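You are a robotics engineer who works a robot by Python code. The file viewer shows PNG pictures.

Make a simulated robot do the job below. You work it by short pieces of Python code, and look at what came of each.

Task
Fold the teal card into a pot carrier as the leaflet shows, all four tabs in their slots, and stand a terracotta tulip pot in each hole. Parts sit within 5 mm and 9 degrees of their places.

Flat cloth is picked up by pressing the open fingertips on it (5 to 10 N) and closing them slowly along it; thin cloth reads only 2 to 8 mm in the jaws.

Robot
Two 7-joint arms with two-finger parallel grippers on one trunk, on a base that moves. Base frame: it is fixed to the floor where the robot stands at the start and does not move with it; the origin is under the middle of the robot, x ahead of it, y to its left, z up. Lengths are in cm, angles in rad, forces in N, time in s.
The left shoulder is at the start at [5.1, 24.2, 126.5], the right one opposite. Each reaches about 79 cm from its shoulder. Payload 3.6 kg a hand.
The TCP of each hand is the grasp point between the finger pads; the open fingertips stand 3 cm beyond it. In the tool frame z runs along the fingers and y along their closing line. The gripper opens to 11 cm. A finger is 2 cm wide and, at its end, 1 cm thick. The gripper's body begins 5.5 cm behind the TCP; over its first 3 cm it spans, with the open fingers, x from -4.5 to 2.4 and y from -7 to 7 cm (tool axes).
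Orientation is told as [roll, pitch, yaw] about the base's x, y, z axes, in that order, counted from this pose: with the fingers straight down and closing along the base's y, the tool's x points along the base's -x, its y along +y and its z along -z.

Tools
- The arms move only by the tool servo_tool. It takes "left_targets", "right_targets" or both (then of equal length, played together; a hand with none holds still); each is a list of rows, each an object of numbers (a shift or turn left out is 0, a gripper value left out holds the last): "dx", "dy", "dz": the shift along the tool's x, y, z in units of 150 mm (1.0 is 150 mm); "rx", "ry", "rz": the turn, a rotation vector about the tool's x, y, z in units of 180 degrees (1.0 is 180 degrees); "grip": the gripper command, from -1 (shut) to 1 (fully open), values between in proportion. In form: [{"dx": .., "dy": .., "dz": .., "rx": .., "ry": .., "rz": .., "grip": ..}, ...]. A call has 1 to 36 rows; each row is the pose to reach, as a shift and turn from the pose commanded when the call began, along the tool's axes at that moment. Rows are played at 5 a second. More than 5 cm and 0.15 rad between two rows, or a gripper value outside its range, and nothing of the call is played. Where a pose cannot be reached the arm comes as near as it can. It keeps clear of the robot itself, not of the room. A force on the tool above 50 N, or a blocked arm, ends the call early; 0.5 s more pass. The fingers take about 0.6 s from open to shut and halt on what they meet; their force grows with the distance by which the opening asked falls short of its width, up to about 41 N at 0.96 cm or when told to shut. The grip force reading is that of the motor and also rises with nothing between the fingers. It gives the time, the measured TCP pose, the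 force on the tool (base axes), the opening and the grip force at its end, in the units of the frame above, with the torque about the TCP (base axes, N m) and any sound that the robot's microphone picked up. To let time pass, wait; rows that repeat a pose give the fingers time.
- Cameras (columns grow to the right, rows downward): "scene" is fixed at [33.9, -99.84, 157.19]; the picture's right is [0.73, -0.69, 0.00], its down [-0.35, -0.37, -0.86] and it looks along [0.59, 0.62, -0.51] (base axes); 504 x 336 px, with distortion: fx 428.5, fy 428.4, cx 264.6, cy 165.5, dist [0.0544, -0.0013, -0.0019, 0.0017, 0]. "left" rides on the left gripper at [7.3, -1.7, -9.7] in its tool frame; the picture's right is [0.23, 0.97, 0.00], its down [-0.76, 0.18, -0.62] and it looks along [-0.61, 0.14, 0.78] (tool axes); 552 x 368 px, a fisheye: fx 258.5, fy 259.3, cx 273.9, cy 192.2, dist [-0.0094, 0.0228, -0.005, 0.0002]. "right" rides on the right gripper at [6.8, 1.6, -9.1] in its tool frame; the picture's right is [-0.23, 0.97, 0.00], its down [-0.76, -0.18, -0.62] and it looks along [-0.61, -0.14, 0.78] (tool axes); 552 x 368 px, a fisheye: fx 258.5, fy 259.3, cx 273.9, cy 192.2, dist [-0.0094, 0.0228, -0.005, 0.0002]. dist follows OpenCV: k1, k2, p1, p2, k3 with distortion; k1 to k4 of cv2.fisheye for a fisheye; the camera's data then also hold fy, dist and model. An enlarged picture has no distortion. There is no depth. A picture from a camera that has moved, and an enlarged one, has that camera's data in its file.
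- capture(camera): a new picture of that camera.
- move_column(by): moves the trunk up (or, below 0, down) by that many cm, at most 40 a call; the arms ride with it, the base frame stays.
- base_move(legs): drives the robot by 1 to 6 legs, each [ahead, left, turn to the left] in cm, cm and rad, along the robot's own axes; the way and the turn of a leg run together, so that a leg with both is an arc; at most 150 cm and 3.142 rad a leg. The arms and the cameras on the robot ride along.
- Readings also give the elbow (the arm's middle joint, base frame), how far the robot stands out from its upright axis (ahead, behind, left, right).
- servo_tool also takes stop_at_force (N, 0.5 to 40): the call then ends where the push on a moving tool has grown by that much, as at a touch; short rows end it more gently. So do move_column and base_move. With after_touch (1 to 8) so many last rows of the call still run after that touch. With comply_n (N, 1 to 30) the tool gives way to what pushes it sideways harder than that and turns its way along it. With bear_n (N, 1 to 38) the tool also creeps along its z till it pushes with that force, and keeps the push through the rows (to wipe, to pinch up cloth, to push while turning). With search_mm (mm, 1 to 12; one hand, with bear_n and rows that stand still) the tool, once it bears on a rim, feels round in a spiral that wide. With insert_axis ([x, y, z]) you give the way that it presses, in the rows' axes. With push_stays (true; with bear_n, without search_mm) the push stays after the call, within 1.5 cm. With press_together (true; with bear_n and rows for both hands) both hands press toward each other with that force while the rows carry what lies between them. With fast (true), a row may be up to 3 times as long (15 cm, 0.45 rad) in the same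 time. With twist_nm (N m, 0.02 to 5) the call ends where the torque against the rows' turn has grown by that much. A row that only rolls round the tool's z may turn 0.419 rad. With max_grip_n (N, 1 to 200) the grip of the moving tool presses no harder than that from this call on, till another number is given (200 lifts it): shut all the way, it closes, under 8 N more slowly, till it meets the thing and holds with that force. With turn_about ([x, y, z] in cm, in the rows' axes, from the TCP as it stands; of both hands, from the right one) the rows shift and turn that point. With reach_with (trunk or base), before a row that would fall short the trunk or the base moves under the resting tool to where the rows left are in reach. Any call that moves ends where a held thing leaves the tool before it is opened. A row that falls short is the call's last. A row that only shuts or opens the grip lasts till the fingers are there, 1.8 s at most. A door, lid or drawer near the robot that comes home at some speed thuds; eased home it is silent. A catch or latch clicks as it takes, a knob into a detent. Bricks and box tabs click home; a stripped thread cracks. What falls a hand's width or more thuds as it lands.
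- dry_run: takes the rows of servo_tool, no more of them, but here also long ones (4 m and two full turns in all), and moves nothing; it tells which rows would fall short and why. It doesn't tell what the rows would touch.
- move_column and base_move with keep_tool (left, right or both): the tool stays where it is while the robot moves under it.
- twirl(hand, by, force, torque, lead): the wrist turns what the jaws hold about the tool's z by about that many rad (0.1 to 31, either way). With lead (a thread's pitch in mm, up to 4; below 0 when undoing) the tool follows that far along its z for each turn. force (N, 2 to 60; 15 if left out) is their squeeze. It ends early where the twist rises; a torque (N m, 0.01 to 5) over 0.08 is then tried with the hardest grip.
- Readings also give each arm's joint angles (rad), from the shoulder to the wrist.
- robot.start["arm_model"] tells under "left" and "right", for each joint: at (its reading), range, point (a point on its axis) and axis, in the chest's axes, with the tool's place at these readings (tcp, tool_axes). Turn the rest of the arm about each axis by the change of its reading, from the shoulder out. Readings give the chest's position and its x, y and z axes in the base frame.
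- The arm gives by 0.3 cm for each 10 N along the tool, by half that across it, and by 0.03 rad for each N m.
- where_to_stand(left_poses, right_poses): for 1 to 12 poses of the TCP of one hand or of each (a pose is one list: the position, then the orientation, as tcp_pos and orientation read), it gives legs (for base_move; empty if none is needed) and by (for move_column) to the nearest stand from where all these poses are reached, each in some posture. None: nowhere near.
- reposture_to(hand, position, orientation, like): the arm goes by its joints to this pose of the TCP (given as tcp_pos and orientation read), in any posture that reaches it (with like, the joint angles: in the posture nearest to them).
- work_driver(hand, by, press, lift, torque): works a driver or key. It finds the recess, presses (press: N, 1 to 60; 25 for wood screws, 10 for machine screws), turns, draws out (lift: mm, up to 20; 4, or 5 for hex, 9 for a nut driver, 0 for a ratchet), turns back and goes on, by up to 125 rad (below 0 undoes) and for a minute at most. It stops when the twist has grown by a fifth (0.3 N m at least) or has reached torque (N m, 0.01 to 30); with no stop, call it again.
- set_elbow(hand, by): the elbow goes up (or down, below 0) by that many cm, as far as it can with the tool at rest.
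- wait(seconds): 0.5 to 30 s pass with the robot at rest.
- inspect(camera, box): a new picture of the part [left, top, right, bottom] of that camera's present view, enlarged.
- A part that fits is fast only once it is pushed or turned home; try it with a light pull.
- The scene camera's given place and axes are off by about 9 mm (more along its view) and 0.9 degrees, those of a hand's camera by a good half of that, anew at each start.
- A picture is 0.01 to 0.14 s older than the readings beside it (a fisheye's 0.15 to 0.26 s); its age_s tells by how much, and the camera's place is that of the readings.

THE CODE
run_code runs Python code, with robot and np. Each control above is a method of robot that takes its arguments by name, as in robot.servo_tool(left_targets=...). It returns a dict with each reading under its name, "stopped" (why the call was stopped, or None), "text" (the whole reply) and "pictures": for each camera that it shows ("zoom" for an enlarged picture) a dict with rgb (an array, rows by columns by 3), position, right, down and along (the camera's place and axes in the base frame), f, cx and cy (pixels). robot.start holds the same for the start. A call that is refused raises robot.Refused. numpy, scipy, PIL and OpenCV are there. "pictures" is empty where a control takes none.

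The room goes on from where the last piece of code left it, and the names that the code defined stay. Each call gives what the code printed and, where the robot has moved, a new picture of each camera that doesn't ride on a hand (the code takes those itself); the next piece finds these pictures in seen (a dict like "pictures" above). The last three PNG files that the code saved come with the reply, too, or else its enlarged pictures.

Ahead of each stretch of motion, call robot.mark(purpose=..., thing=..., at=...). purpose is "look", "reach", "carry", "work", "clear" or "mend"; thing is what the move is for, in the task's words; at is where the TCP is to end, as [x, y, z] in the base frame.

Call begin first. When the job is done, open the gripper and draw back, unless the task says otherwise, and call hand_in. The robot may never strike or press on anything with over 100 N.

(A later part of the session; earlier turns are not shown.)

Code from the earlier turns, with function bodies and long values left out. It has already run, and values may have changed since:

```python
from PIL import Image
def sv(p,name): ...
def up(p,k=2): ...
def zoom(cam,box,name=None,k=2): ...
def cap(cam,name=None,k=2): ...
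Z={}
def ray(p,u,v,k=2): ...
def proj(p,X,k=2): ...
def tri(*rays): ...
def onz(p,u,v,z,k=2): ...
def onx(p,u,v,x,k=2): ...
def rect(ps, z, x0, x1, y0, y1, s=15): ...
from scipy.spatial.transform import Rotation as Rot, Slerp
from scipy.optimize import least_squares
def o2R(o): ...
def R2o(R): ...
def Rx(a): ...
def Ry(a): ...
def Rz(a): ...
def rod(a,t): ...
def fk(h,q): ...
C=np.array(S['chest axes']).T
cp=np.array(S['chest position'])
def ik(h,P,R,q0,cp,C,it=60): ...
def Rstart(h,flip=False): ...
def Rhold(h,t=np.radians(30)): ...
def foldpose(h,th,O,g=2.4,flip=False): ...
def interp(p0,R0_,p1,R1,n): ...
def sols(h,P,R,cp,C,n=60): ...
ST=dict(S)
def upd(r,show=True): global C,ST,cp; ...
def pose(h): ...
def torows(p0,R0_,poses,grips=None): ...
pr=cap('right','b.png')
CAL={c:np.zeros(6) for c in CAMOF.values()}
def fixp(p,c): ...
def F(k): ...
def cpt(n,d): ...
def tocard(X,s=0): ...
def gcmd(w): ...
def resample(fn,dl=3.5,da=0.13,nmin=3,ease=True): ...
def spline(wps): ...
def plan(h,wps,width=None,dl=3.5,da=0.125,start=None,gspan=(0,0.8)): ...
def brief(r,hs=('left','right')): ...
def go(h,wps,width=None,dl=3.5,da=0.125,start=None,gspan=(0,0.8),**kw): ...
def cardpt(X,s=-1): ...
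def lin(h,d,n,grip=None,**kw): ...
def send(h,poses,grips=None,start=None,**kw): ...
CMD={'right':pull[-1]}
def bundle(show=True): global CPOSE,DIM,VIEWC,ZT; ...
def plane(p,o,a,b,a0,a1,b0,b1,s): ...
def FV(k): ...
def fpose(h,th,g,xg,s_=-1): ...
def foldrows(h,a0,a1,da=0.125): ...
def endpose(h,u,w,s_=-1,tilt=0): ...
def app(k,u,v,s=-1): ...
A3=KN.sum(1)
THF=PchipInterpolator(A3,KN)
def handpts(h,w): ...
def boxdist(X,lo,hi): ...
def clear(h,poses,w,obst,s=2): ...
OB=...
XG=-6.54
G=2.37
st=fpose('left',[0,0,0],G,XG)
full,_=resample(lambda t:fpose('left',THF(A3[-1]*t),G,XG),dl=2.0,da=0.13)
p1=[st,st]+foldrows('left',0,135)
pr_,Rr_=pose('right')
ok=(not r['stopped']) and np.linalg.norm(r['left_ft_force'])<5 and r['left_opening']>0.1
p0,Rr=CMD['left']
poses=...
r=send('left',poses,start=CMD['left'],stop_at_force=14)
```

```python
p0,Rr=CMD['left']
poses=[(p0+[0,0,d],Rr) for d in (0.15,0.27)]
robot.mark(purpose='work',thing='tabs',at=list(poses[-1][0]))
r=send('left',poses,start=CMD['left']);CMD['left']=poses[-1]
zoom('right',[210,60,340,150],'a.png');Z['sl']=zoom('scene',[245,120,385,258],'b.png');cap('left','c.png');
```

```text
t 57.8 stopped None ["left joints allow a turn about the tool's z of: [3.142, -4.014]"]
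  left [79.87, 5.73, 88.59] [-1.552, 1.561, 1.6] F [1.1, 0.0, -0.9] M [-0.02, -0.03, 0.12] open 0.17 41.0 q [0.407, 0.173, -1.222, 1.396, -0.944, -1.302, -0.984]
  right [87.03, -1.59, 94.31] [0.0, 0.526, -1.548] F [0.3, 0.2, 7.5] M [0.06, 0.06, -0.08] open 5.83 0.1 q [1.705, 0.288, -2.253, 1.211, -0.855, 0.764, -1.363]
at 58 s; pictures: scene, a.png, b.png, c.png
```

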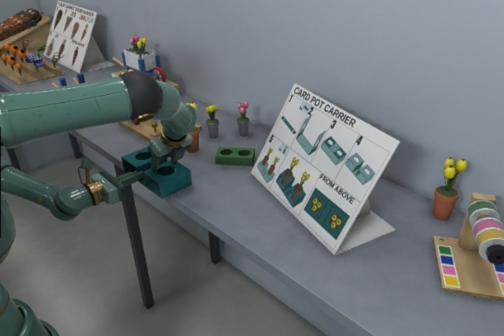

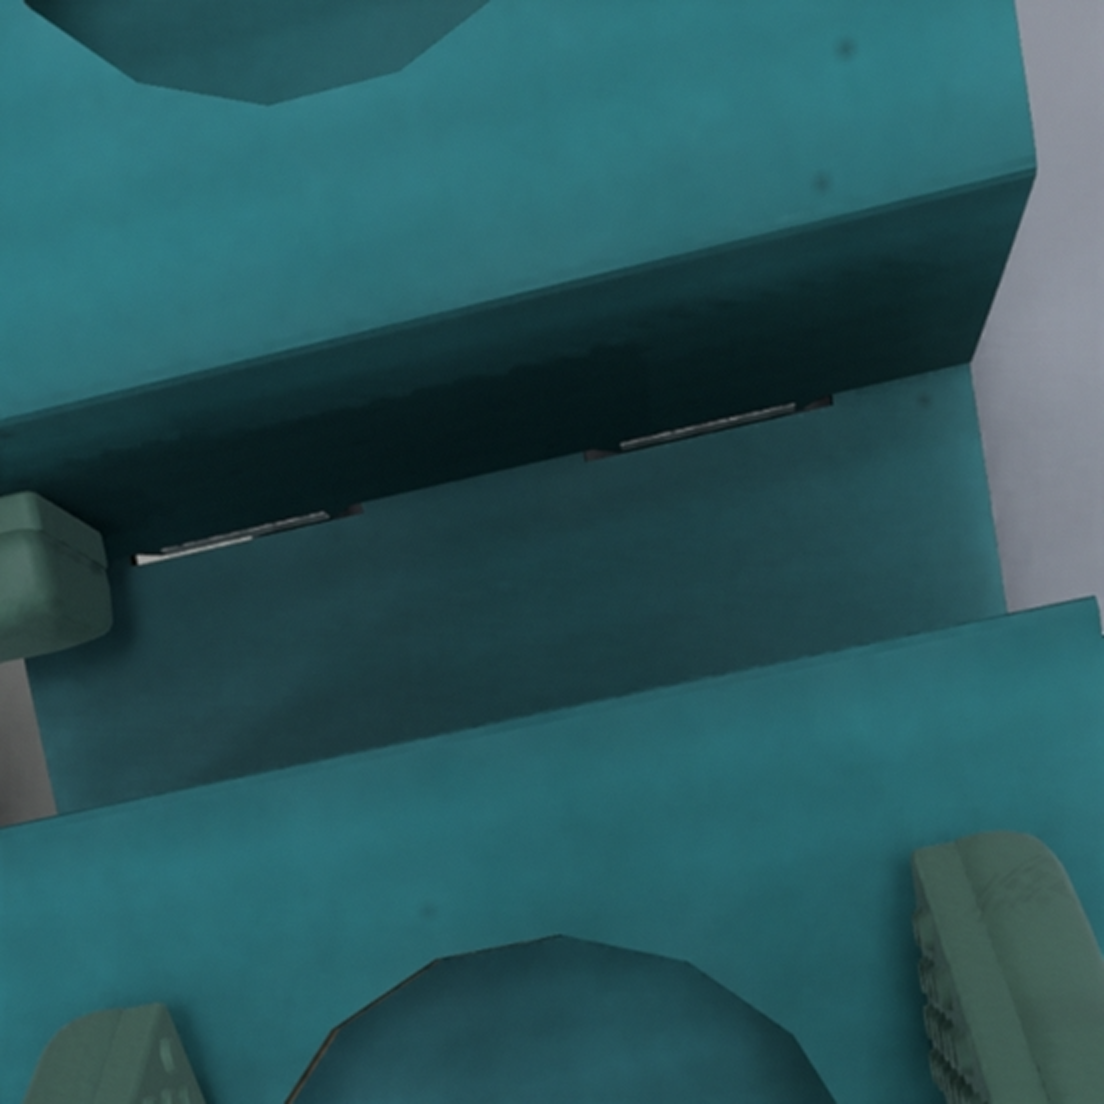

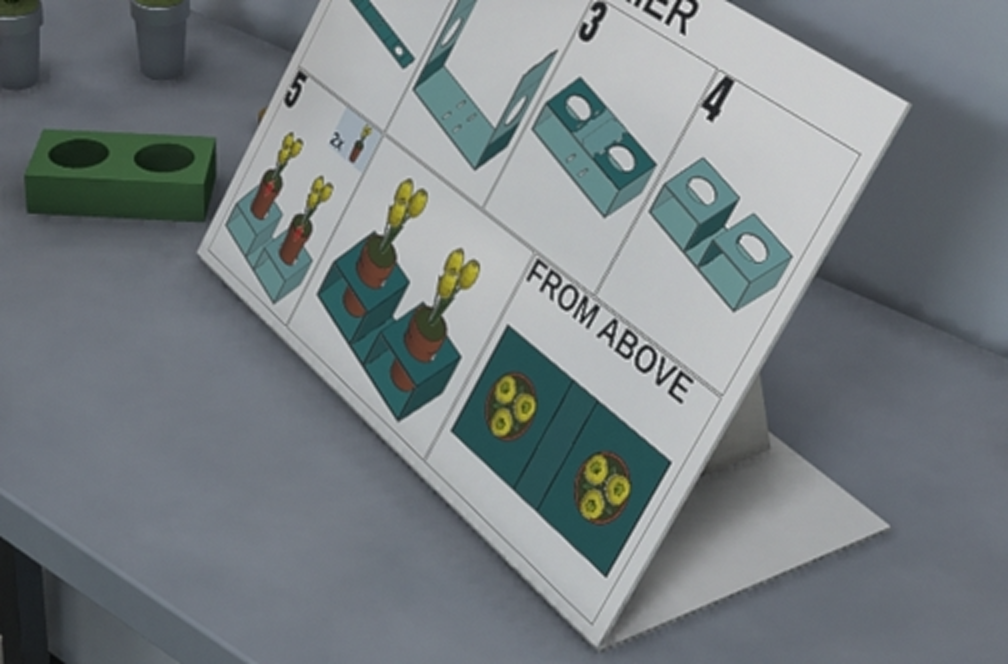

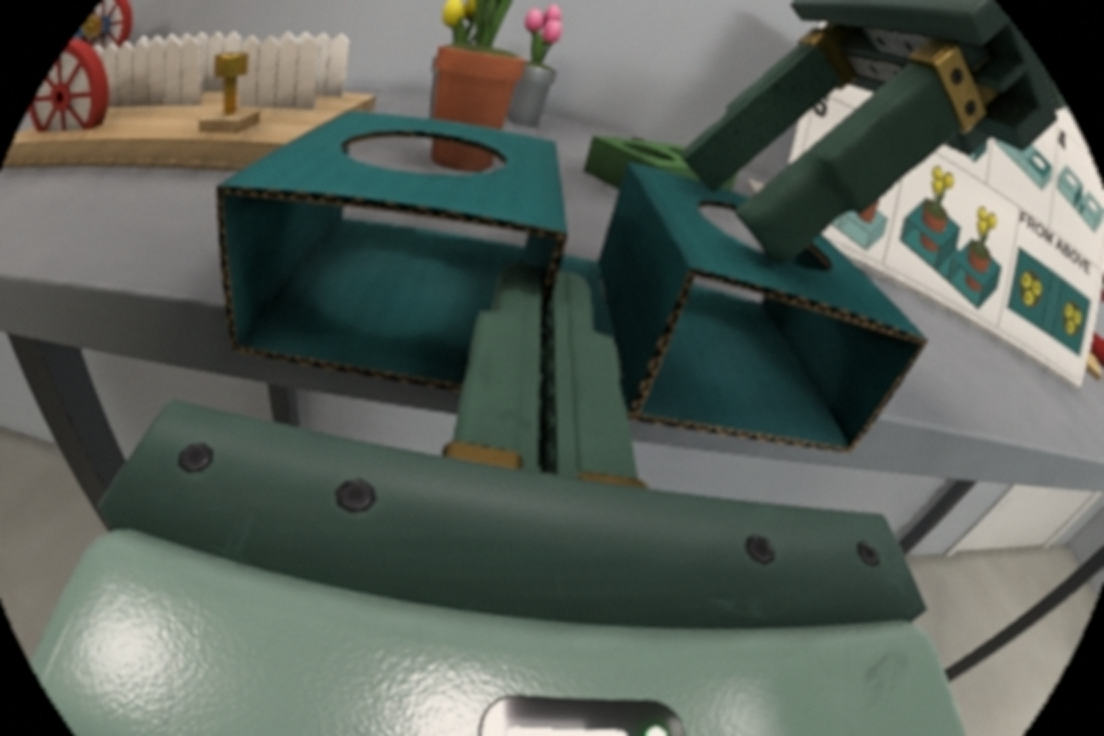

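```python
p0,Rr=CMD['left']
poses=[(p0+[0,0,0.09],Rr)]
r=send('left',poses,start=CMD['left']);CMD['left']=poses[-1]
ZB=85.98
def above(k,u,v,xy):
    o,d=ray(F(k),u,v);t=np.dot(np.array(xy)-o[:2],d[:2])/np.dot(d[:2],d[:2]);X=o+d*t;return X
Z['sw']=Z['w']
# pot fits from silhouettes in the scene views
def circ(c,rr,n=200):
    a=np.linspace(0,2*np.pi,n,endpoint=False);return np.array(c)+np.stack([rr*np.cos(a),rr*np.sin(a),0*a],1)
def cdist(p,c,rr,pts):
    uv=proj(p,circ(c,rr,1500));return [np.linalg.norm(uv-q,axis=1).min() for q in pts]
P1O=[('sp1','t',[(346,360),(521,352),(435,394),(380,386),(490,381),(475,321),(385,327)]),('sp1','b',[(392,571),(415,587),(450,592),(490,584),(516,562)])]
P2O=[('sp2','t',[(384,352),(590,385),(510,423),(440,408),(560,414),(440,316),(550,341)]),('sp2','b',[(361,572),(385,603),(420,619),(460,624),(498,611)])]
def fitpot(obs,x0,dims=None):
    def res(x):
        h,rt,rb=dims if dims is not None else x[2:]
        return np.concatenate([cdist(F(k),[x[0],x[1],ZB+(h if w=='t' else 0)],rt if w=='t' else rb,pts) for k,w,pts in obs])
    s=least_squares(res,x0,diff_step=1e-4);print(s.x,np.abs(s.fun).max());return s.x
POT1=fitpot(P1O,[*onz(F('sp1'),453,556,ZB)[:2],7.6,2.7,2.0]);POT2=fitpot(P2O,[*onz(F('sp2'),433,578,ZB)[:2],7.6,2.7,2.0])
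print('top of tulips',above('sp1',455,72,POT1[:2]),above('sp2',625,76,POT2[:2]))
print('wall',onz(F('sp2'),0,283,ZB),onz(F('sp2'),645,553,ZB))
LB0,LB1=onz(F('sl'),198,256,ZB),onz(F('sl'),598,648,ZB);print('leaflet bottom',LB0,LB1,'foot',onz(F('sl'),890,527,ZB))
e=(LB1-LB0)/np.linalg.norm(LB1-LB0);o,d=ray(F('sl'),910,103);LT1=o+d*np.dot(LB1-o,e)/np.dot(d,e);print('top right',LT1,'top left',LT1+LB0-LB1)
Z['sr']=zoom('scene',[400,180,504,305],'a.png')
f=(LT1-LB1);Hh=np.linalg.norm(f);f/=Hh
p=fixp(zoom('scene',[298,185,355,242]),CAL['scene'])
Image.fromarray(plane(p,LB0,e,f,26,42,1,13,60)).save('b.png')
```

```text
t 58.2 stopped None ["left joints allow a turn about the tool's z of: [3.142, -4.014]"]
  left [79.85, 5.68, 88.75] [-1.379, 1.562, 1.776] F [1.6, 0.8, -2.4] M [-0.09, -0.01, 0.13] open 0.17 40.8 q [0.405, 0.173, -1.218, 1.401, -0.941, -1.306, -0.988]
  right [87.03, -1.61, 94.32] [-0.001, 0.524, -1.545] F [-0.9, 0.1, 7.2] M [0.03, 0.06, 0.02] open 5.83 0.1 q [1.705, 0.288, -2.253, 1.211, -0.855, 0.768, -1.365]
[104.6   11.16   7.61   2.79   2.07] 2.9018697013439407
[130.51 -64.13   7.7    2.76   2.02] 3.105207370324289
top of tulips [105.93  10.3  103.26] [131.03 -65.64 103.79]
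wall [135.45 -46.2   85.98] [136.45 -67.87  85.98]
leaflet bottom [108.88 -13.7   85.98] [ 98.72 -54.45  85.98] foot [117.1  -59.26  85.98]
top right [113.48 -58.13 112.07] top left [123.64 -17.39 112.07]
at 58 s; pictures: scene, a.png, b.png
```

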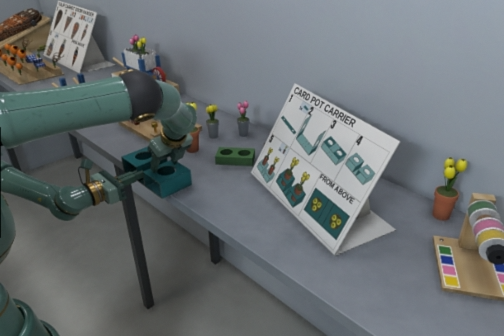

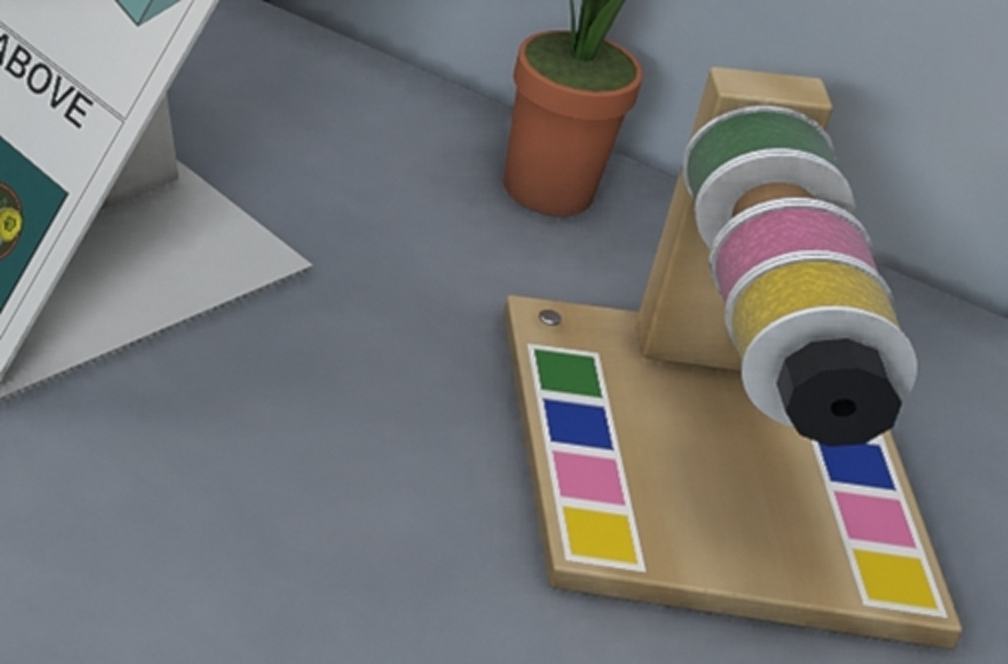

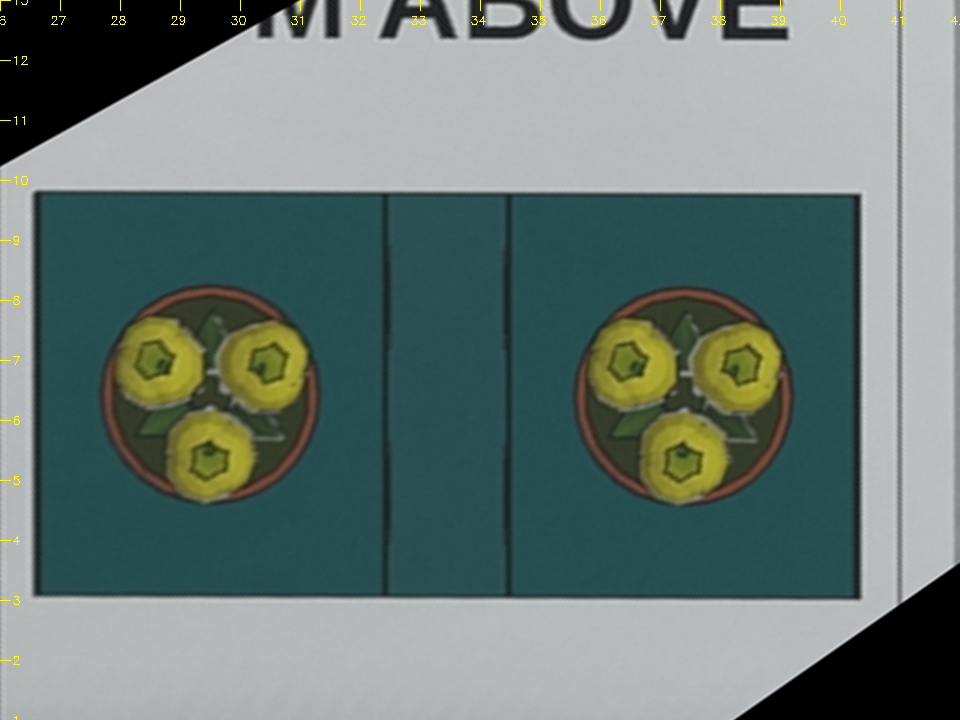

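```python
c0=onz(F('sr'),553,586,ZB);print('base corner',c0,'top',above('sr',552,567,c0[:2]))
zt=above('sr',552,567,c0[:2])[2]
A_,B_,C_=[onz(F('sr'),u,v,zt) for u,v in((508,296),(552,567),(962,632))];print(A_,B_,C_)
pb=onz(F('sr'),645,357,zt);pb2=onz(F('sr'),640,325,zt);print('post foot',pb,pb2,'top',above('sr',716,98,pb[:2]))
ztop=above('sr',716,98,pb[:2])[2]
PT=[onz(F('sr'),u,v,ztop) for u,v in((712,67),(822,78),(831,108),(716,98))];print(np.array(PT))
ax=(B_-A_);ax/=np.linalg.norm(ax);nrm=np.cross(ax,[0,0,1]);pc=np.mean(PT,0)
def onpl(k,u,v,o0,n):
    o,d=ray(F(k),u,v);return o+d*np.dot(o0-o,n)/np.dot(d,n)
print('knob end',onpl('sr',843,408,pc,nrm),'flange top',onpl('sr',825,308,pc,nrm),'green top',onpl('sr',765,106,pc,nrm))
print('strut',onz(F('sr'),178,179,ZB+0.1))
Z['sa']=zoom('scene',[0,130,150,230],'a.png');zoom('scene',[100,170,260,320],'b.png')
print('leg',onz(F('sw'),297,612,0),onz(F('sw'),432,524,0))
p=cap('left');Z['lw']=p
print('leg right',onx(F('lw'),955,485,90),'leg left',onx(F('lw'),45,340,86))
```

```text
base corner [106.6  -76.8   85.98] top [106.54 -76.58  86.93]
[120.58 -67.18  86.93] [106.54 -76.58  86.93] [114.76 -89.04  86.93]
post foot [121.1  -73.43  86.93] [123.   -72.29  86.93] top [121.05 -73.26 100.86]
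[[123.15 -72.14 100.86]
 [125.64 -75.67 100.86]
 [123.73 -76.82 100.86]
 [121.05 -73.26 100.86]]
knob end [109.56 -83.73  98.16] flange top [113.13 -81.34  99.27] green top [123.33 -74.51  99.97]
strut [118.11 -51.02  86.08]
leg [89.63 34.25  0.  ] [129.68  35.13   0.  ]
leg right [ 90.   -29.81  77.69] leg left [86.   31.92 79.68]
at 58 s; pictures: a.png, b.png
```

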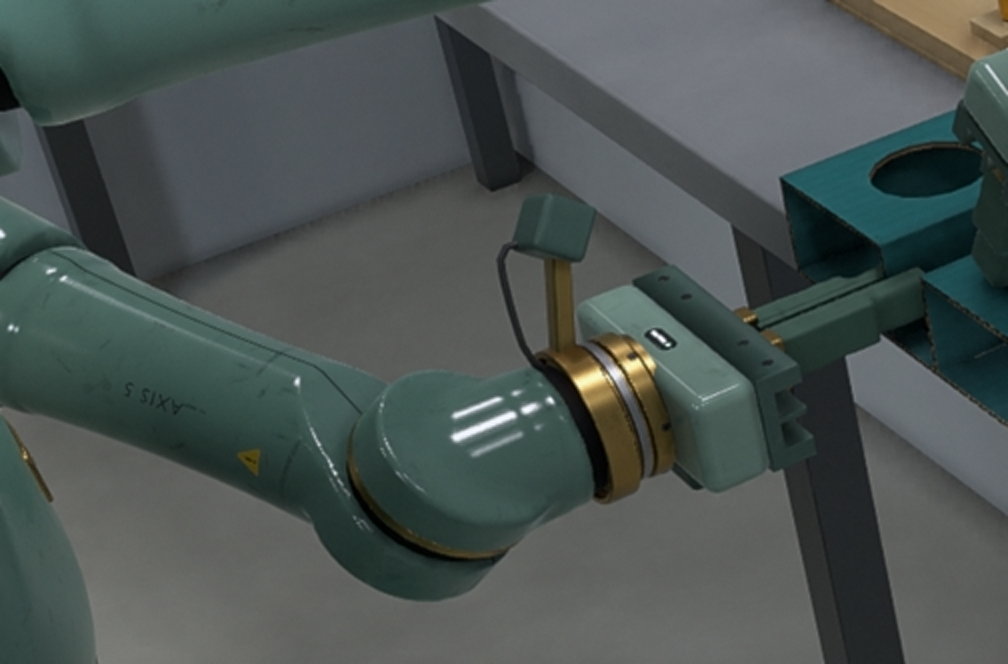

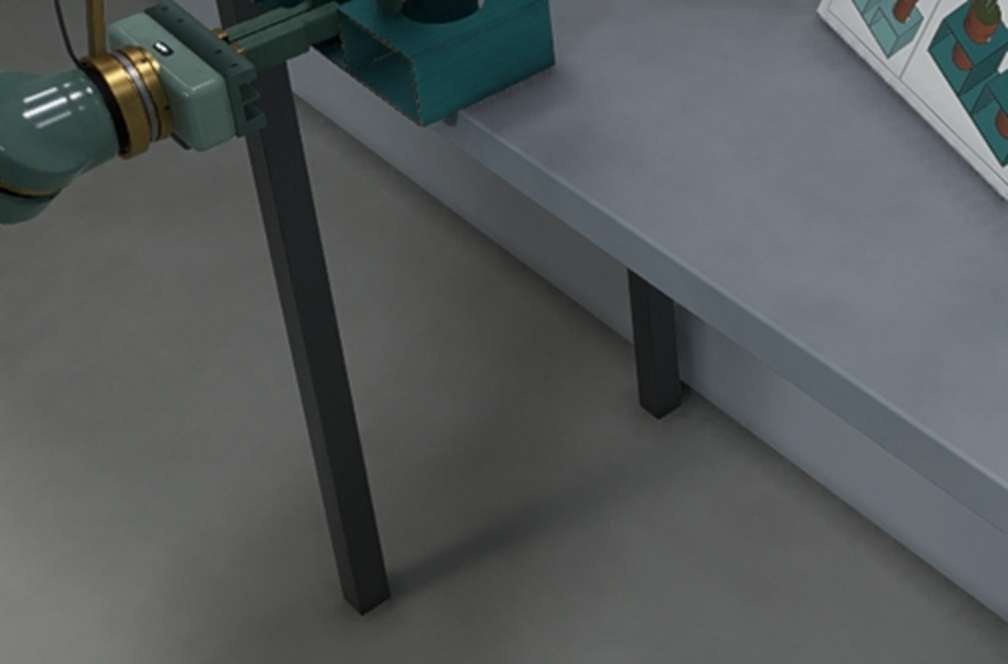

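```python
def Rpot(yaw,pitch): return Rz(np.radians(yaw))@o2R([0,-np.radians(90-pitch),np.pi])@np.eye(3) if False else Rz(np.radians(yaw))@Ry(np.radians(pitch))@np.array([[0,0,1.],[0,-1,0],[1,0,0]])
print(Rpot(0,30))
def segd(X,a,b):
    X=np.atleast_2d(X);t=np.clip((X-a)@(b-a)/np.dot(b-a,b-a),0,1);return np.linalg.norm(X-(a+t[:,None]*(b-a)),axis=1).min()
cp0=cp.copy();C0=C.copy();rob=np.array([32.29,1.71,0])
for ry in (-44,-52,-60):
  for yaw,pitch in ((-2,15),(-5,12),(-2,25)):
    R=Rpot(yaw,pitch);P=np.array([130.5,-64.1,92.9])-R[:,2]*1.6
    cpp=cp0+np.array([59,ry,0])-rob
    for q3 in (-1.0,-1.6):
        q,e,el=ik('right',P,R,[0.8,0.2,q3,1.0,-0.9,-1.0,-1.0],cpp,C0)
        _,_,pts,axs=fk('right',q);W=C0@pts[5]+cpp;a6=-C0@axs[5];a5=-C0@axs[4]
        print(ry,yaw,pitch,q,round(e,3),el,'wrist',round(segd(W,LB1,LT1),1),'bulge',W+5*a6,round(segd(W+5*a6,LB1,LT1),1),'fore',round(segd([W+t*a5 for t in range(5,25)],LB1,LT1),1))
# torso radius
o,d=ray(F('sa'),95,640);n=np.array([d[1],-d[0]])/np.hypot(*d[:2]);print('torso',abs(np.dot(rob[:2]-o[:2],n)),above('sa',95,640,rob[:2]))
p0=dict(pr);p0.update(position=np.array([36.29,-48.32,121.66]),right=np.array([.2296,.9733,.0003]),down=np.array([.7614,-.1799,.6228]),along=np.array([.6062,-.1428,-.7824]));print('leg',onz(p0,358,318,0))
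H1=[tri(ray(F('sp1'),*a),ray(F('r1'),*b))[0] for a,b in (((372,183),(637,915)),((457,128),(607,970)),((398,125),(668,955)))]
for X in H1: print(X,np.degrees(np.arctan2(*(X[:2]-POT1[:2])[::-1])),np.linalg.norm(X[:2]-POT1[:2]))
for X,uv in zip(H1,((511,194),(609,137),(507,123))):
    Y=onz(F('sp2'),*uv,X[2]);print(Y,np.degrees(np.arctan2(*(Y[:2]-POT2[:2])[::-1])),np.linalg.norm(Y[:2]-POT2[:2]))
```

```text
[[ 0.5   0.    0.87]
 [ 0.   -1.    0.  ]
 [ 0.87  0.   -0.5 ]]
-44 -2 15 [ 0.81  0.41 -0.98  1.12 -0.38 -0.71 -1.43] 0.0 [ 86.19 -77.1  105.56] wrist 8.1 bulge [107.07 -63.87  94.74] 8.5 fore 9.7
-44 -2 15 [ 0.97  0.47 -1.31  1.12 -0.29 -0.81 -1.17] 0.0 [ 88.29 -78.55 108.72] wrist 8.1 bulge [107.11 -64.98  95.03] 9.4 fore 9.9
-44 -5 12 [ 0.79  0.36 -0.95  1.08 -0.51 -0.76 -1.32] 0.0 [ 86.   -75.85 104.86] wrist 7.6 bulge [107.03 -63.11  93.6 ] 8.1 fore 8.8
-44 -5 12 [ 0.94  0.43 -1.28  1.08 -0.37 -0.87 -1.09] 0.0 [ 88.1  -77.38 107.83] wrist 7.6 bulge [107.02 -64.06  93.95] 8.8 fore 9.0
-44 -2 25 [ 0.87  0.43 -0.99  1.16  0.05 -0.8  -1.73] 0.0 [ 87.25 -77.72 106.99] wrist 7.5 bulge [107.8  -62.62  98.79] 6.4 fore 9.5
-44 -2 25 [ 1.04  0.5  -1.33  1.16  0.1  -0.83 -1.45] 0.0 [ 89.28 -79.21 110.56] wrist 7.5 bulge [107.74 -63.84  98.77] 7.6 fore 9.7
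-52 -2 15 [ 0.83  0.21 -0.97  1.02 -0.43 -0.8  -1.44] 0.0 [ 87.26 -79.16 104.87] wrist 8.1 bulge [107.07 -63.86  94.74] 8.4 fore 10.1
-52 -2 15 [ 0.96  0.27 -1.26  1.02 -0.28 -0.9  -1.22] 0.0 [ 89.27 -80.63 107.48] wrist 8.1 bulge [107.09 -64.78  94.96] 9.3 fore 10.3
-52 -5 12 [ 0.82  0.17 -0.95  0.97 -0.56 -0.84 -1.32] 0.0 [ 87.08 -77.8  104.53] wrist 7.6 bulge [107.03 -63.13  93.6 ] 8.1 fore 9.1
-52 -5 12 [ 0.94  0.23 -1.24  0.97 -0.38 -0.95 -1.13] 0.0 [ 89.01 -79.24 106.85] wrist 7.6 bulge [107.02 -63.9   93.87] 8.7 fore 9.3
-52 -2 25 [ 0.87  0.22 -0.94  1.07 -0.04 -0.89 -1.72] 0.0 [ 88.15 -79.51 105.9 ] wrist 7.5 bulge [107.79 -62.67  98.78] 6.5 fore 9.7
-52 -2 25 [ 1.02  0.3  -1.26  1.07  0.08 -0.93 -1.47] 0.0 [ 90.25 -81.25 108.99] wrist 7.5 bulge [107.74 -63.75  98.76] 7.5 fore 10.0
-60 -2 15 [ 0.88 -0.01 -0.97  0.8  -0.53 -0.84 -1.36] 0.0 [ 88.21 -80.02 105.97] wrist 8.1 bulge [107.07 -64.18  94.79] 8.7 fore 10.2
-60 -2 15 [ 0.98  0.03 -1.24  0.8  -0.34 -0.92 -1.2 ] 0.0 [ 89.77 -81.12 107.69] wrist 8.1 bulge [107.1  -64.83  94.98] 9.3 fore 10.3
-60 -5 12 [ 0.89 -0.07 -0.97  0.71 -0.66 -0.88 -1.22] 0.0 [ 88.13 -78.44 106.23] wrist 7.6 bulge [107.02 -63.55  93.73] 8.4 fore 9.1
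-60 -5 12 [ 0.97 -0.02 -1.23  0.71 -0.45 -0.96 -1.09] 0.0 [ 89.45 -79.35 107.61] wrist 7.6 bulge [107.02 -64.04  93.94] 8.8 fore 9.3
-60 -2 25 [ 0.91 -0.01 -0.92  0.87 -0.18 -0.91 -1.66] 0.0 [ 88.91 -80.35 106.73] wrist 7.5 bulge [107.77 -62.91  98.76] 6.7 fore 9.8
-60 -2 25 [ 1.02  0.06 -1.21  0.87 -0.   -0.96 -1.46] 0.0 [ 90.69 -81.82 108.87] wrist 7.5 bulge [107.74 -63.77  98.77] 7.5 fore 10.1
torso 14.96979569862116 [47.15 -0.13 91.69]
leg [  94.28 -117.94    0.  ]
[102.45  10.14 100.52] -154.72741104027122 2.386892827867858
[104.96   8.91 101.97] -80.91609364033403 2.272185971701411
[104.22  11.17 101.69] 177.4104850761121 0.3833879842278482
[128.52 -64.37 100.52] -173.2129618763261 2.0069222495382903
[130.83 -65.72 101.97] -78.8423916913516 1.6136833070290952
[130.03 -63.24 101.69] 118.7334258416468 1.015296081653149
at 58 s; pictures: none, as the robot has not moved
```

```python
pr0,Rr0=pose('right');pr0=pr0+[0,0,-0.2]
RR=Rpot(-2,15);PRDY=np.array([70.,-16,101])
sl=Slerp([0,1],Rot.from_matrix([Rr0,RR]))
posR,_=resample(spline([(pr0,Rr0),(pr0+[-0.2,-1,2.5],Rr0),(np.array([79,-9,100.]),sl(0.45).as_matrix()),(PRDY,RR)]),2.5,0.11)
n=len(posR)
pl0,Rl0=CMD['left']
pl1=pl0+Rz(0.02)@[4.8,0,0];Rl1=Rz(0.02)@Rl0
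sL,_=resample(spline([(pl0,Rl0),(pl1,Rl1)]),0.7,0.1)
posL=[(pl0,Rl0)]*(n-len(sL)-1)+sL+[(pl1+[0,0,-0.2],Rl1)]
print(n,len(sL))
gR=[None if i<4 else gcmd(8.5) for i in range(n)]
a=dict(left_targets=torows(pl0,Rl0,posL),right_targets=torows(pr0,Rr0,posR,gR))
t=robot.dry_run(**a)['text'];print(t)
if 'every row' in t:
    robot.mark(purpose='carry',thing='pot carrier',at=list(posL[-1][0]))
    r=upd(robot.servo_tool(**a),False);brief(r);CMD['left']=posL[-1];CMD['right']=posR[-1]
    Z['s15']=zoom('scene',[105,95,240,205],'a.png');cap('right','b.png');cap('left','c.png')
```

```text
20 9
right hand would fall short: row 11, 12, 13, 14, 15, 16, 17, 18, 19, 20 (row 11: joint 5 at its end (1 is at the shoulder); short by 1.4 cm and 0.105 rad; another posture of the arm reaches the last pose; with reach_with the robot looks for a place from which the rows are in reach)
at 58 s; pictures: scene
```

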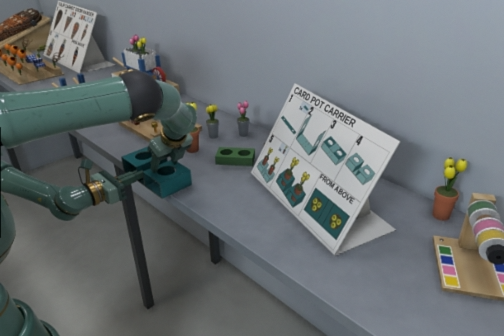

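```python
qa=np.array(ST['right_joint angles'])
PUP=pr0+[-1.5,-3,5.5]
qb,e,el=ik('right',PUP,Rr0,qa,cp,C);print(qb,e)
for seed in ([0.3,0.6,-0.9,2.1,-0.3,-0.8,-1.5],[0.7,0.8,-1.3,2.1,0,-1.0,-1.3]):
    qc,e,el=ik('right',PRDY,RR,seed,cp,C);print(qc,e,el)
    path=[]
    for t in np.linspace(0,1,9):
        p,R,_,_=fk('right',qb+(qc-qb)*t);path.append((C@p+cp,C@R));print('   ',C@p+cp,(C@R)[:,2])
    clear('right',path,5.8,{'carrier':([-5.2,-10.7,0],[5.2,10.7,5.0]),'lefthand':([-30,-6.3,-3],[-5,9,7])},3)
```

```text
[ 1.87  0.41 -2.29  1.42 -0.87  0.78 -1.31] 3.5706244161778454e-06
[-0.04  0.69 -0.8   2.46 -0.39 -1.47 -1.53] 1.1014259137736478e-05 [ 37.79 -40.3  101.08]
    [85.53 -4.61 99.62] [-0.01  0.5  -0.87]
    [79.79  3.01 96.28] [-0.04  0.72 -0.69]
    [75.22  8.46 96.43] [ 0.02  0.88 -0.47]
    [72.79 11.   98.51] [ 0.18  0.95 -0.25]
    [ 72.39  10.32 100.86] [ 0.4   0.91 -0.1 ]
    [ 73.09   6.6  102.27] [ 0.64  0.77 -0.04]
    [ 73.57   0.39 102.38] [ 0.84  0.54 -0.07]
    [ 72.72  -7.47 101.65] [ 0.95  0.27 -0.16]
    [ 70. -16. 101.] [ 0.97 -0.03 -0.26]
   carrier [ 5.3  2.3  3.6  5.2  7.4  9.1 10.  10.5 13. ]
   lefthand [3.8 0.2 0.8 2.2 3.5 4.  5.  5.6 7.9]
[ 0.35  0.86 -1.23  2.46 -0.22 -1.8  -1.15] 7.133890469897803e-05 [ 45.88 -43.71 105.26]
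    [85.53 -4.61 99.62] [-0.01  0.5  -0.87]
    [81.71  0.91 96.55] [ 0.03  0.7  -0.71]
    [78.66  4.71 95.97] [ 0.14  0.84 -0.53]
    [76.8   6.2  96.83] [ 0.3   0.88 -0.35]
    [75.94  5.2  98.08] [ 0.51  0.83 -0.23]
    [75.45  1.91 99.07] [ 0.7   0.69 -0.17]
    [74.59 -3.17 99.65] [ 0.86  0.48 -0.18]
    [ 72.83  -9.38 100.11] [ 0.95  0.23 -0.22]
    [ 70. -16. 101.] [ 0.97 -0.03 -0.26]
   carrier [ 5.3  2.6  2.4  3.5  4.5  6.1  6.9 10.  13. ]
   lefthand [3.8 0.4 0.1 1.2 1.6 2.4 3.4 4.5 7.9]
at 58 s; pictures: none, as the robot has not moved
```

```python
PRDY=np.array([76.,-20,99])
cands={}
for name,mid in dict(a=Rpot(75,25),b=Rpot(20,60),c=Rpot(60,10),d=Rx(0.35)@sl(0.45).as_matrix(),e=Rx(-0.35)@sl(0.45).as_matrix(),f=sl(0.45).as_matrix()).items():
  for pm in ([82,-9,99.],[81,-5,99.]):
    ps_,_=resample(spline([(pr0,Rr0),(pr0+[-0.2,-1,2.5],Rr0),(np.array(pm),mid),(PRDY,RR)]),2.5,0.11)
    q=qa.copy()
    for p,R in ps_: q,e,el=ik('right',p,R,q,cp,C)
    print(name,pm,len(ps_),q,round(e,3),robot.dry_run(right_targets=torows(pr0,Rr0,ps_))['text'][:110])
    cands[name,pm[1]]=ps_
```

```text
a [82, -9, 99.0] 22 [ 0.66  1.01 -1.42  2.3  -0.13 -1.63 -0.97] 0.0 every row is in reach
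a [81, -5, 99.0] 22 [ 0.87  1.01 -1.66  2.3  -0.07 -1.72 -0.83] 0.0 every row is in reach
b [82, -9, 99.0] 23 [ 2.2  -0.19 -2.57  2.37 -2.86  1.9   2.34] 0.501 right hand would fall short: row 16, 17, 18, 19, 20, 21, 22, 23 (row 16: joint 5 at its end (1 is at the shoul
b [81, -5, 99.0] 23 [ 2.2  -0.19 -2.57  2.37 -2.86  1.9   2.34] 0.501 right hand would fall short: row 16, 17, 18, 19, 20, 21, 22, 23 (row 16: joint 5 at its end (1 is at the shoul
c [82, -9, 99.0] 23 [ 0.07  0.79 -0.71  2.3  -0.3  -1.28 -1.48] 0.0 every row is in reach
c [81, -5, 99.0] 23 [ 0.33  0.94 -1.03  2.3  -0.23 -1.46 -1.21] 0.0 every row is in reach
d [82, -9, 99.0] 21 [ 1.21  0.95 -2.04  2.3   0.06 -1.87 -0.58] 0.0 every row is in reach
d [81, -5, 99.0] 21 [ 1.29  0.93 -2.13  2.3   0.1  -1.91 -0.52] 0.0 every row is in reach
e [82, -9, 99.0] 21 [-0.28 -0.4   0.22  2.26 -2.86  0.68 -0.91] 0.075 right hand would fall short: row 10, 11, 12, 13, 14, 15, 16, 17, 18, 19, 20, 21 (row 10: joint 5 at its end (1
e [81, -5, 99.0] 21 [ 2.2  -0.19 -2.57  2.37 -2.86  1.9   2.34] 0.501 right hand would fall short: row 10, 11, 12, 13, 14, 15, 16, 17, 18, 19, 20, 21 (row 10: joint 5 at its end (1
f [82, -9, 99.0] 20 [ 1.26  0.94 -2.1   2.3   0.09 -1.89 -0.54] 0.0 right hand would fall short: row 11, 12, 13, 14, 15, 16, 17, 18, 19, 20 (row 11: joint 5 at its end (1 is at t
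f [81, -5, 99.0] 20 [ 1.34  0.91 -2.2   2.3   0.13 -1.94 -0.46] 0.0 right hand would fall short: row 10, 11, 12, 13, 14, 15, 16, 17, 18, 19, 20 (row 10: joint 5 at its end (1 is
at 58 s; pictures: scene
```

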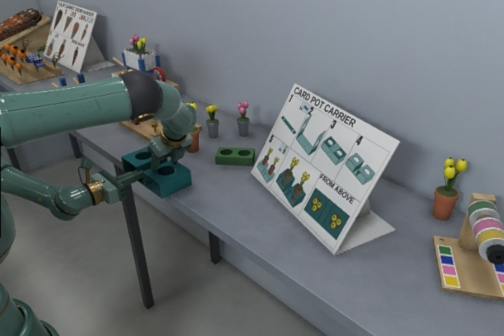

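```python
posR=cands['a',-9];n=len(posR)
clear('right',posR,8.5,{'carrier':([-5.2,-10.7,0],[10,10.7,4.9]),'lefthand':([-30,-6.3,-3],[-5,9,7]),'table':OB['table']},3)
k=7
posL=[(pl0,Rl0)]*k+sL+[(pl1+[0,0,-0.2],Rl1)]
gL=[None]*len(posL)
pl2=pl1+[0,0,-0.2]
back=[(pl2-Rl1[:,2]*d,Rl1) for d in (0,0,0.5,1.6,2.8)]
posL+=back;gL+=[gcmd(1.3)]*len(back)
print(len(posL),n)
gR=[None if i<4 else gcmd(8.5) for i in range(n)]
a=dict(left_targets=torows(pl0,Rl0,posL,gL),right_targets=torows(pr0,Rr0,posR,gR))
t=robot.dry_run(**a)['text'];print(t)
if 'every row' in t:
    robot.mark(purpose='carry',thing='pot carrier',at=list(posL[-1][0]))
    r=upd(robot.servo_tool(**a),False);brief(r);CMD['left']=posL[-1];CMD['right']=posR[-1]
    Z['s15']=zoom('scene',[105,95,240,205],'a.png');cap('right','b.png');cap('left','c.png')
```

```text
carrier [ 0.7  2.2  3.1  3.7  4.3  5.   5.4  5.7  6.2  6.5  6.6  6.8  7.   7.3  7.5  7.8  8.2  8.6  9.2  9.8 10.3 10.6]
   lefthand [ 0.2  0.1  1.   1.8  2.6  3.3  4.   4.6  5.   5.3  5.7  6.2  6.7  7.3  8.   8.7  9.5 10.4 10.8 10.6 10.4 10.3]
   table [ 5.8  7.3  8.3  9.1  9.7 10.2 10.5 10.8 10.9 11.  11.  11.1 11.1 11.2 11.2 11.3 11.5 11.7 11.9 12.2 12.4 12.3]
22 22
every row is in reach
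t 63.0 stopped None ["left joints allow a turn about the tool's z of: [3.142, -4.014]", "right joints allow a turn about the tool's z of: [5.411, -2.793]"]
  left [81.82, 5.63, 88.49] [-1.451, 1.561, 1.723] F [-0.4, -0.2, -0.4] M [-0.03, 0.02, 0.0] open 1.31 0.2 q [0.45, 0.14, -1.216, 1.323, -0.923, -1.299, -0.962]
  right [75.89, -19.91, 98.9] [0.005, 1.303, 3.105] F [0.0, -0.2, -0.3] M [0.01, 0.0, -0.01] open 8.52 0.1 q [0.681, 1.005, -1.435, 2.302, -0.115, -1.644, -0.96]
at 63 s; pictures: scene, a.png, b.png, c.png
```

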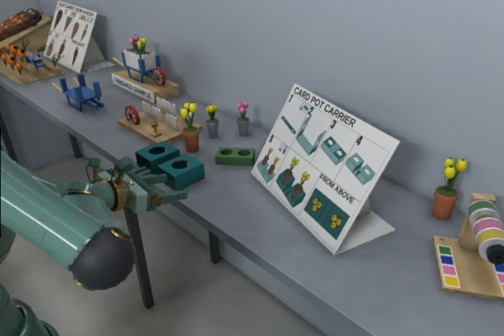

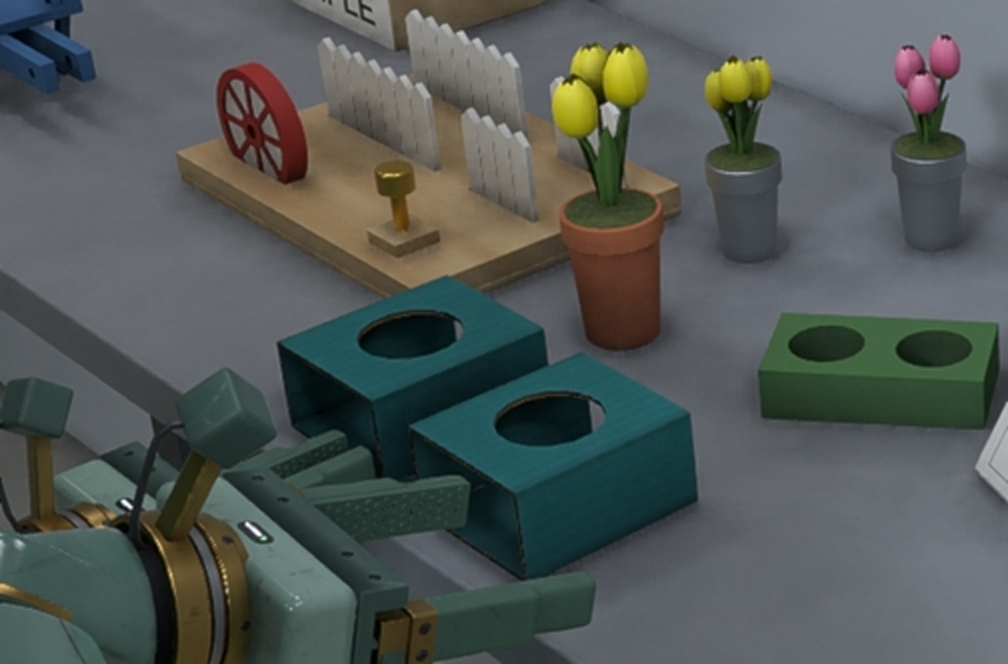

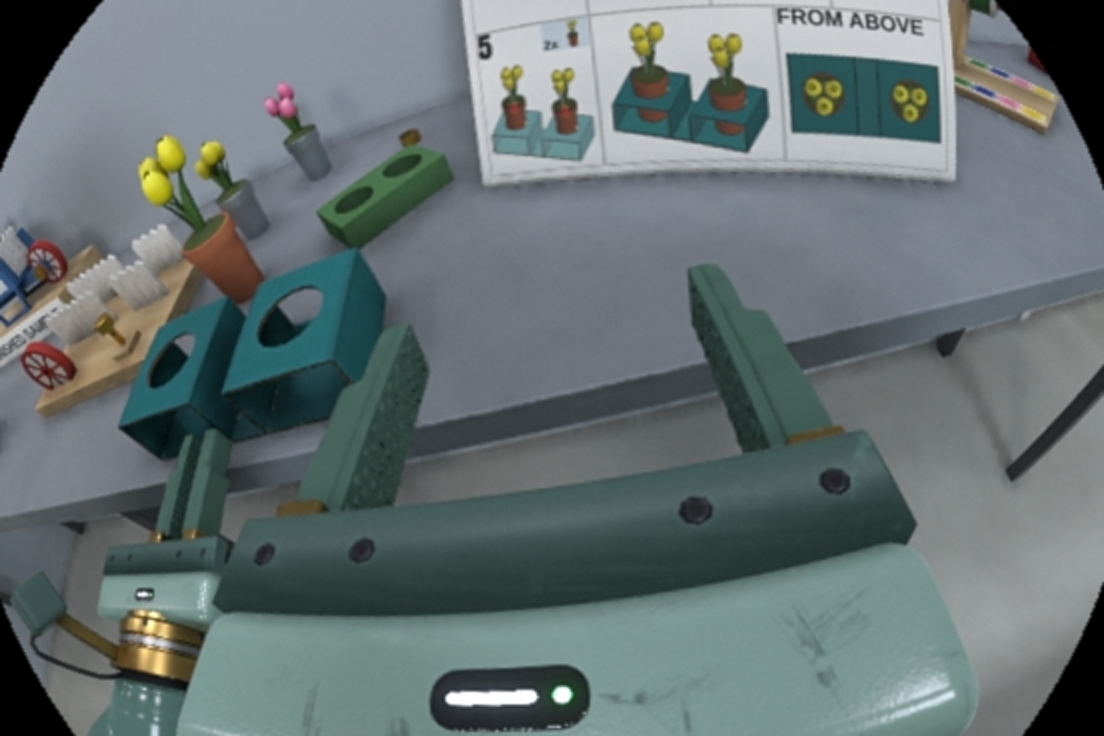

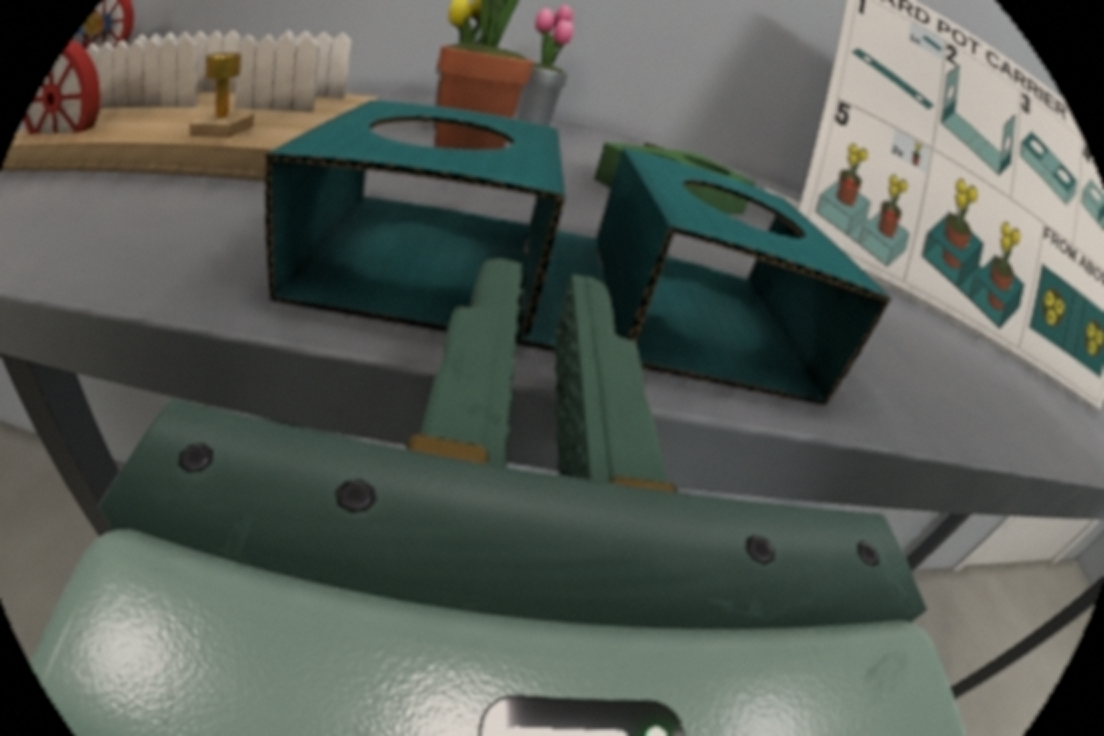

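```python
Z['r15']=zoom('right',[55,60,150,160],'a.png');Z['r16']=zoom('right',[55,115,200,235],'b.png');Z['l16']=zoom('left',[125,0,330,185],'c.png')
```

```text
at 63 s; pictures: a.png, b.png, c.png
```

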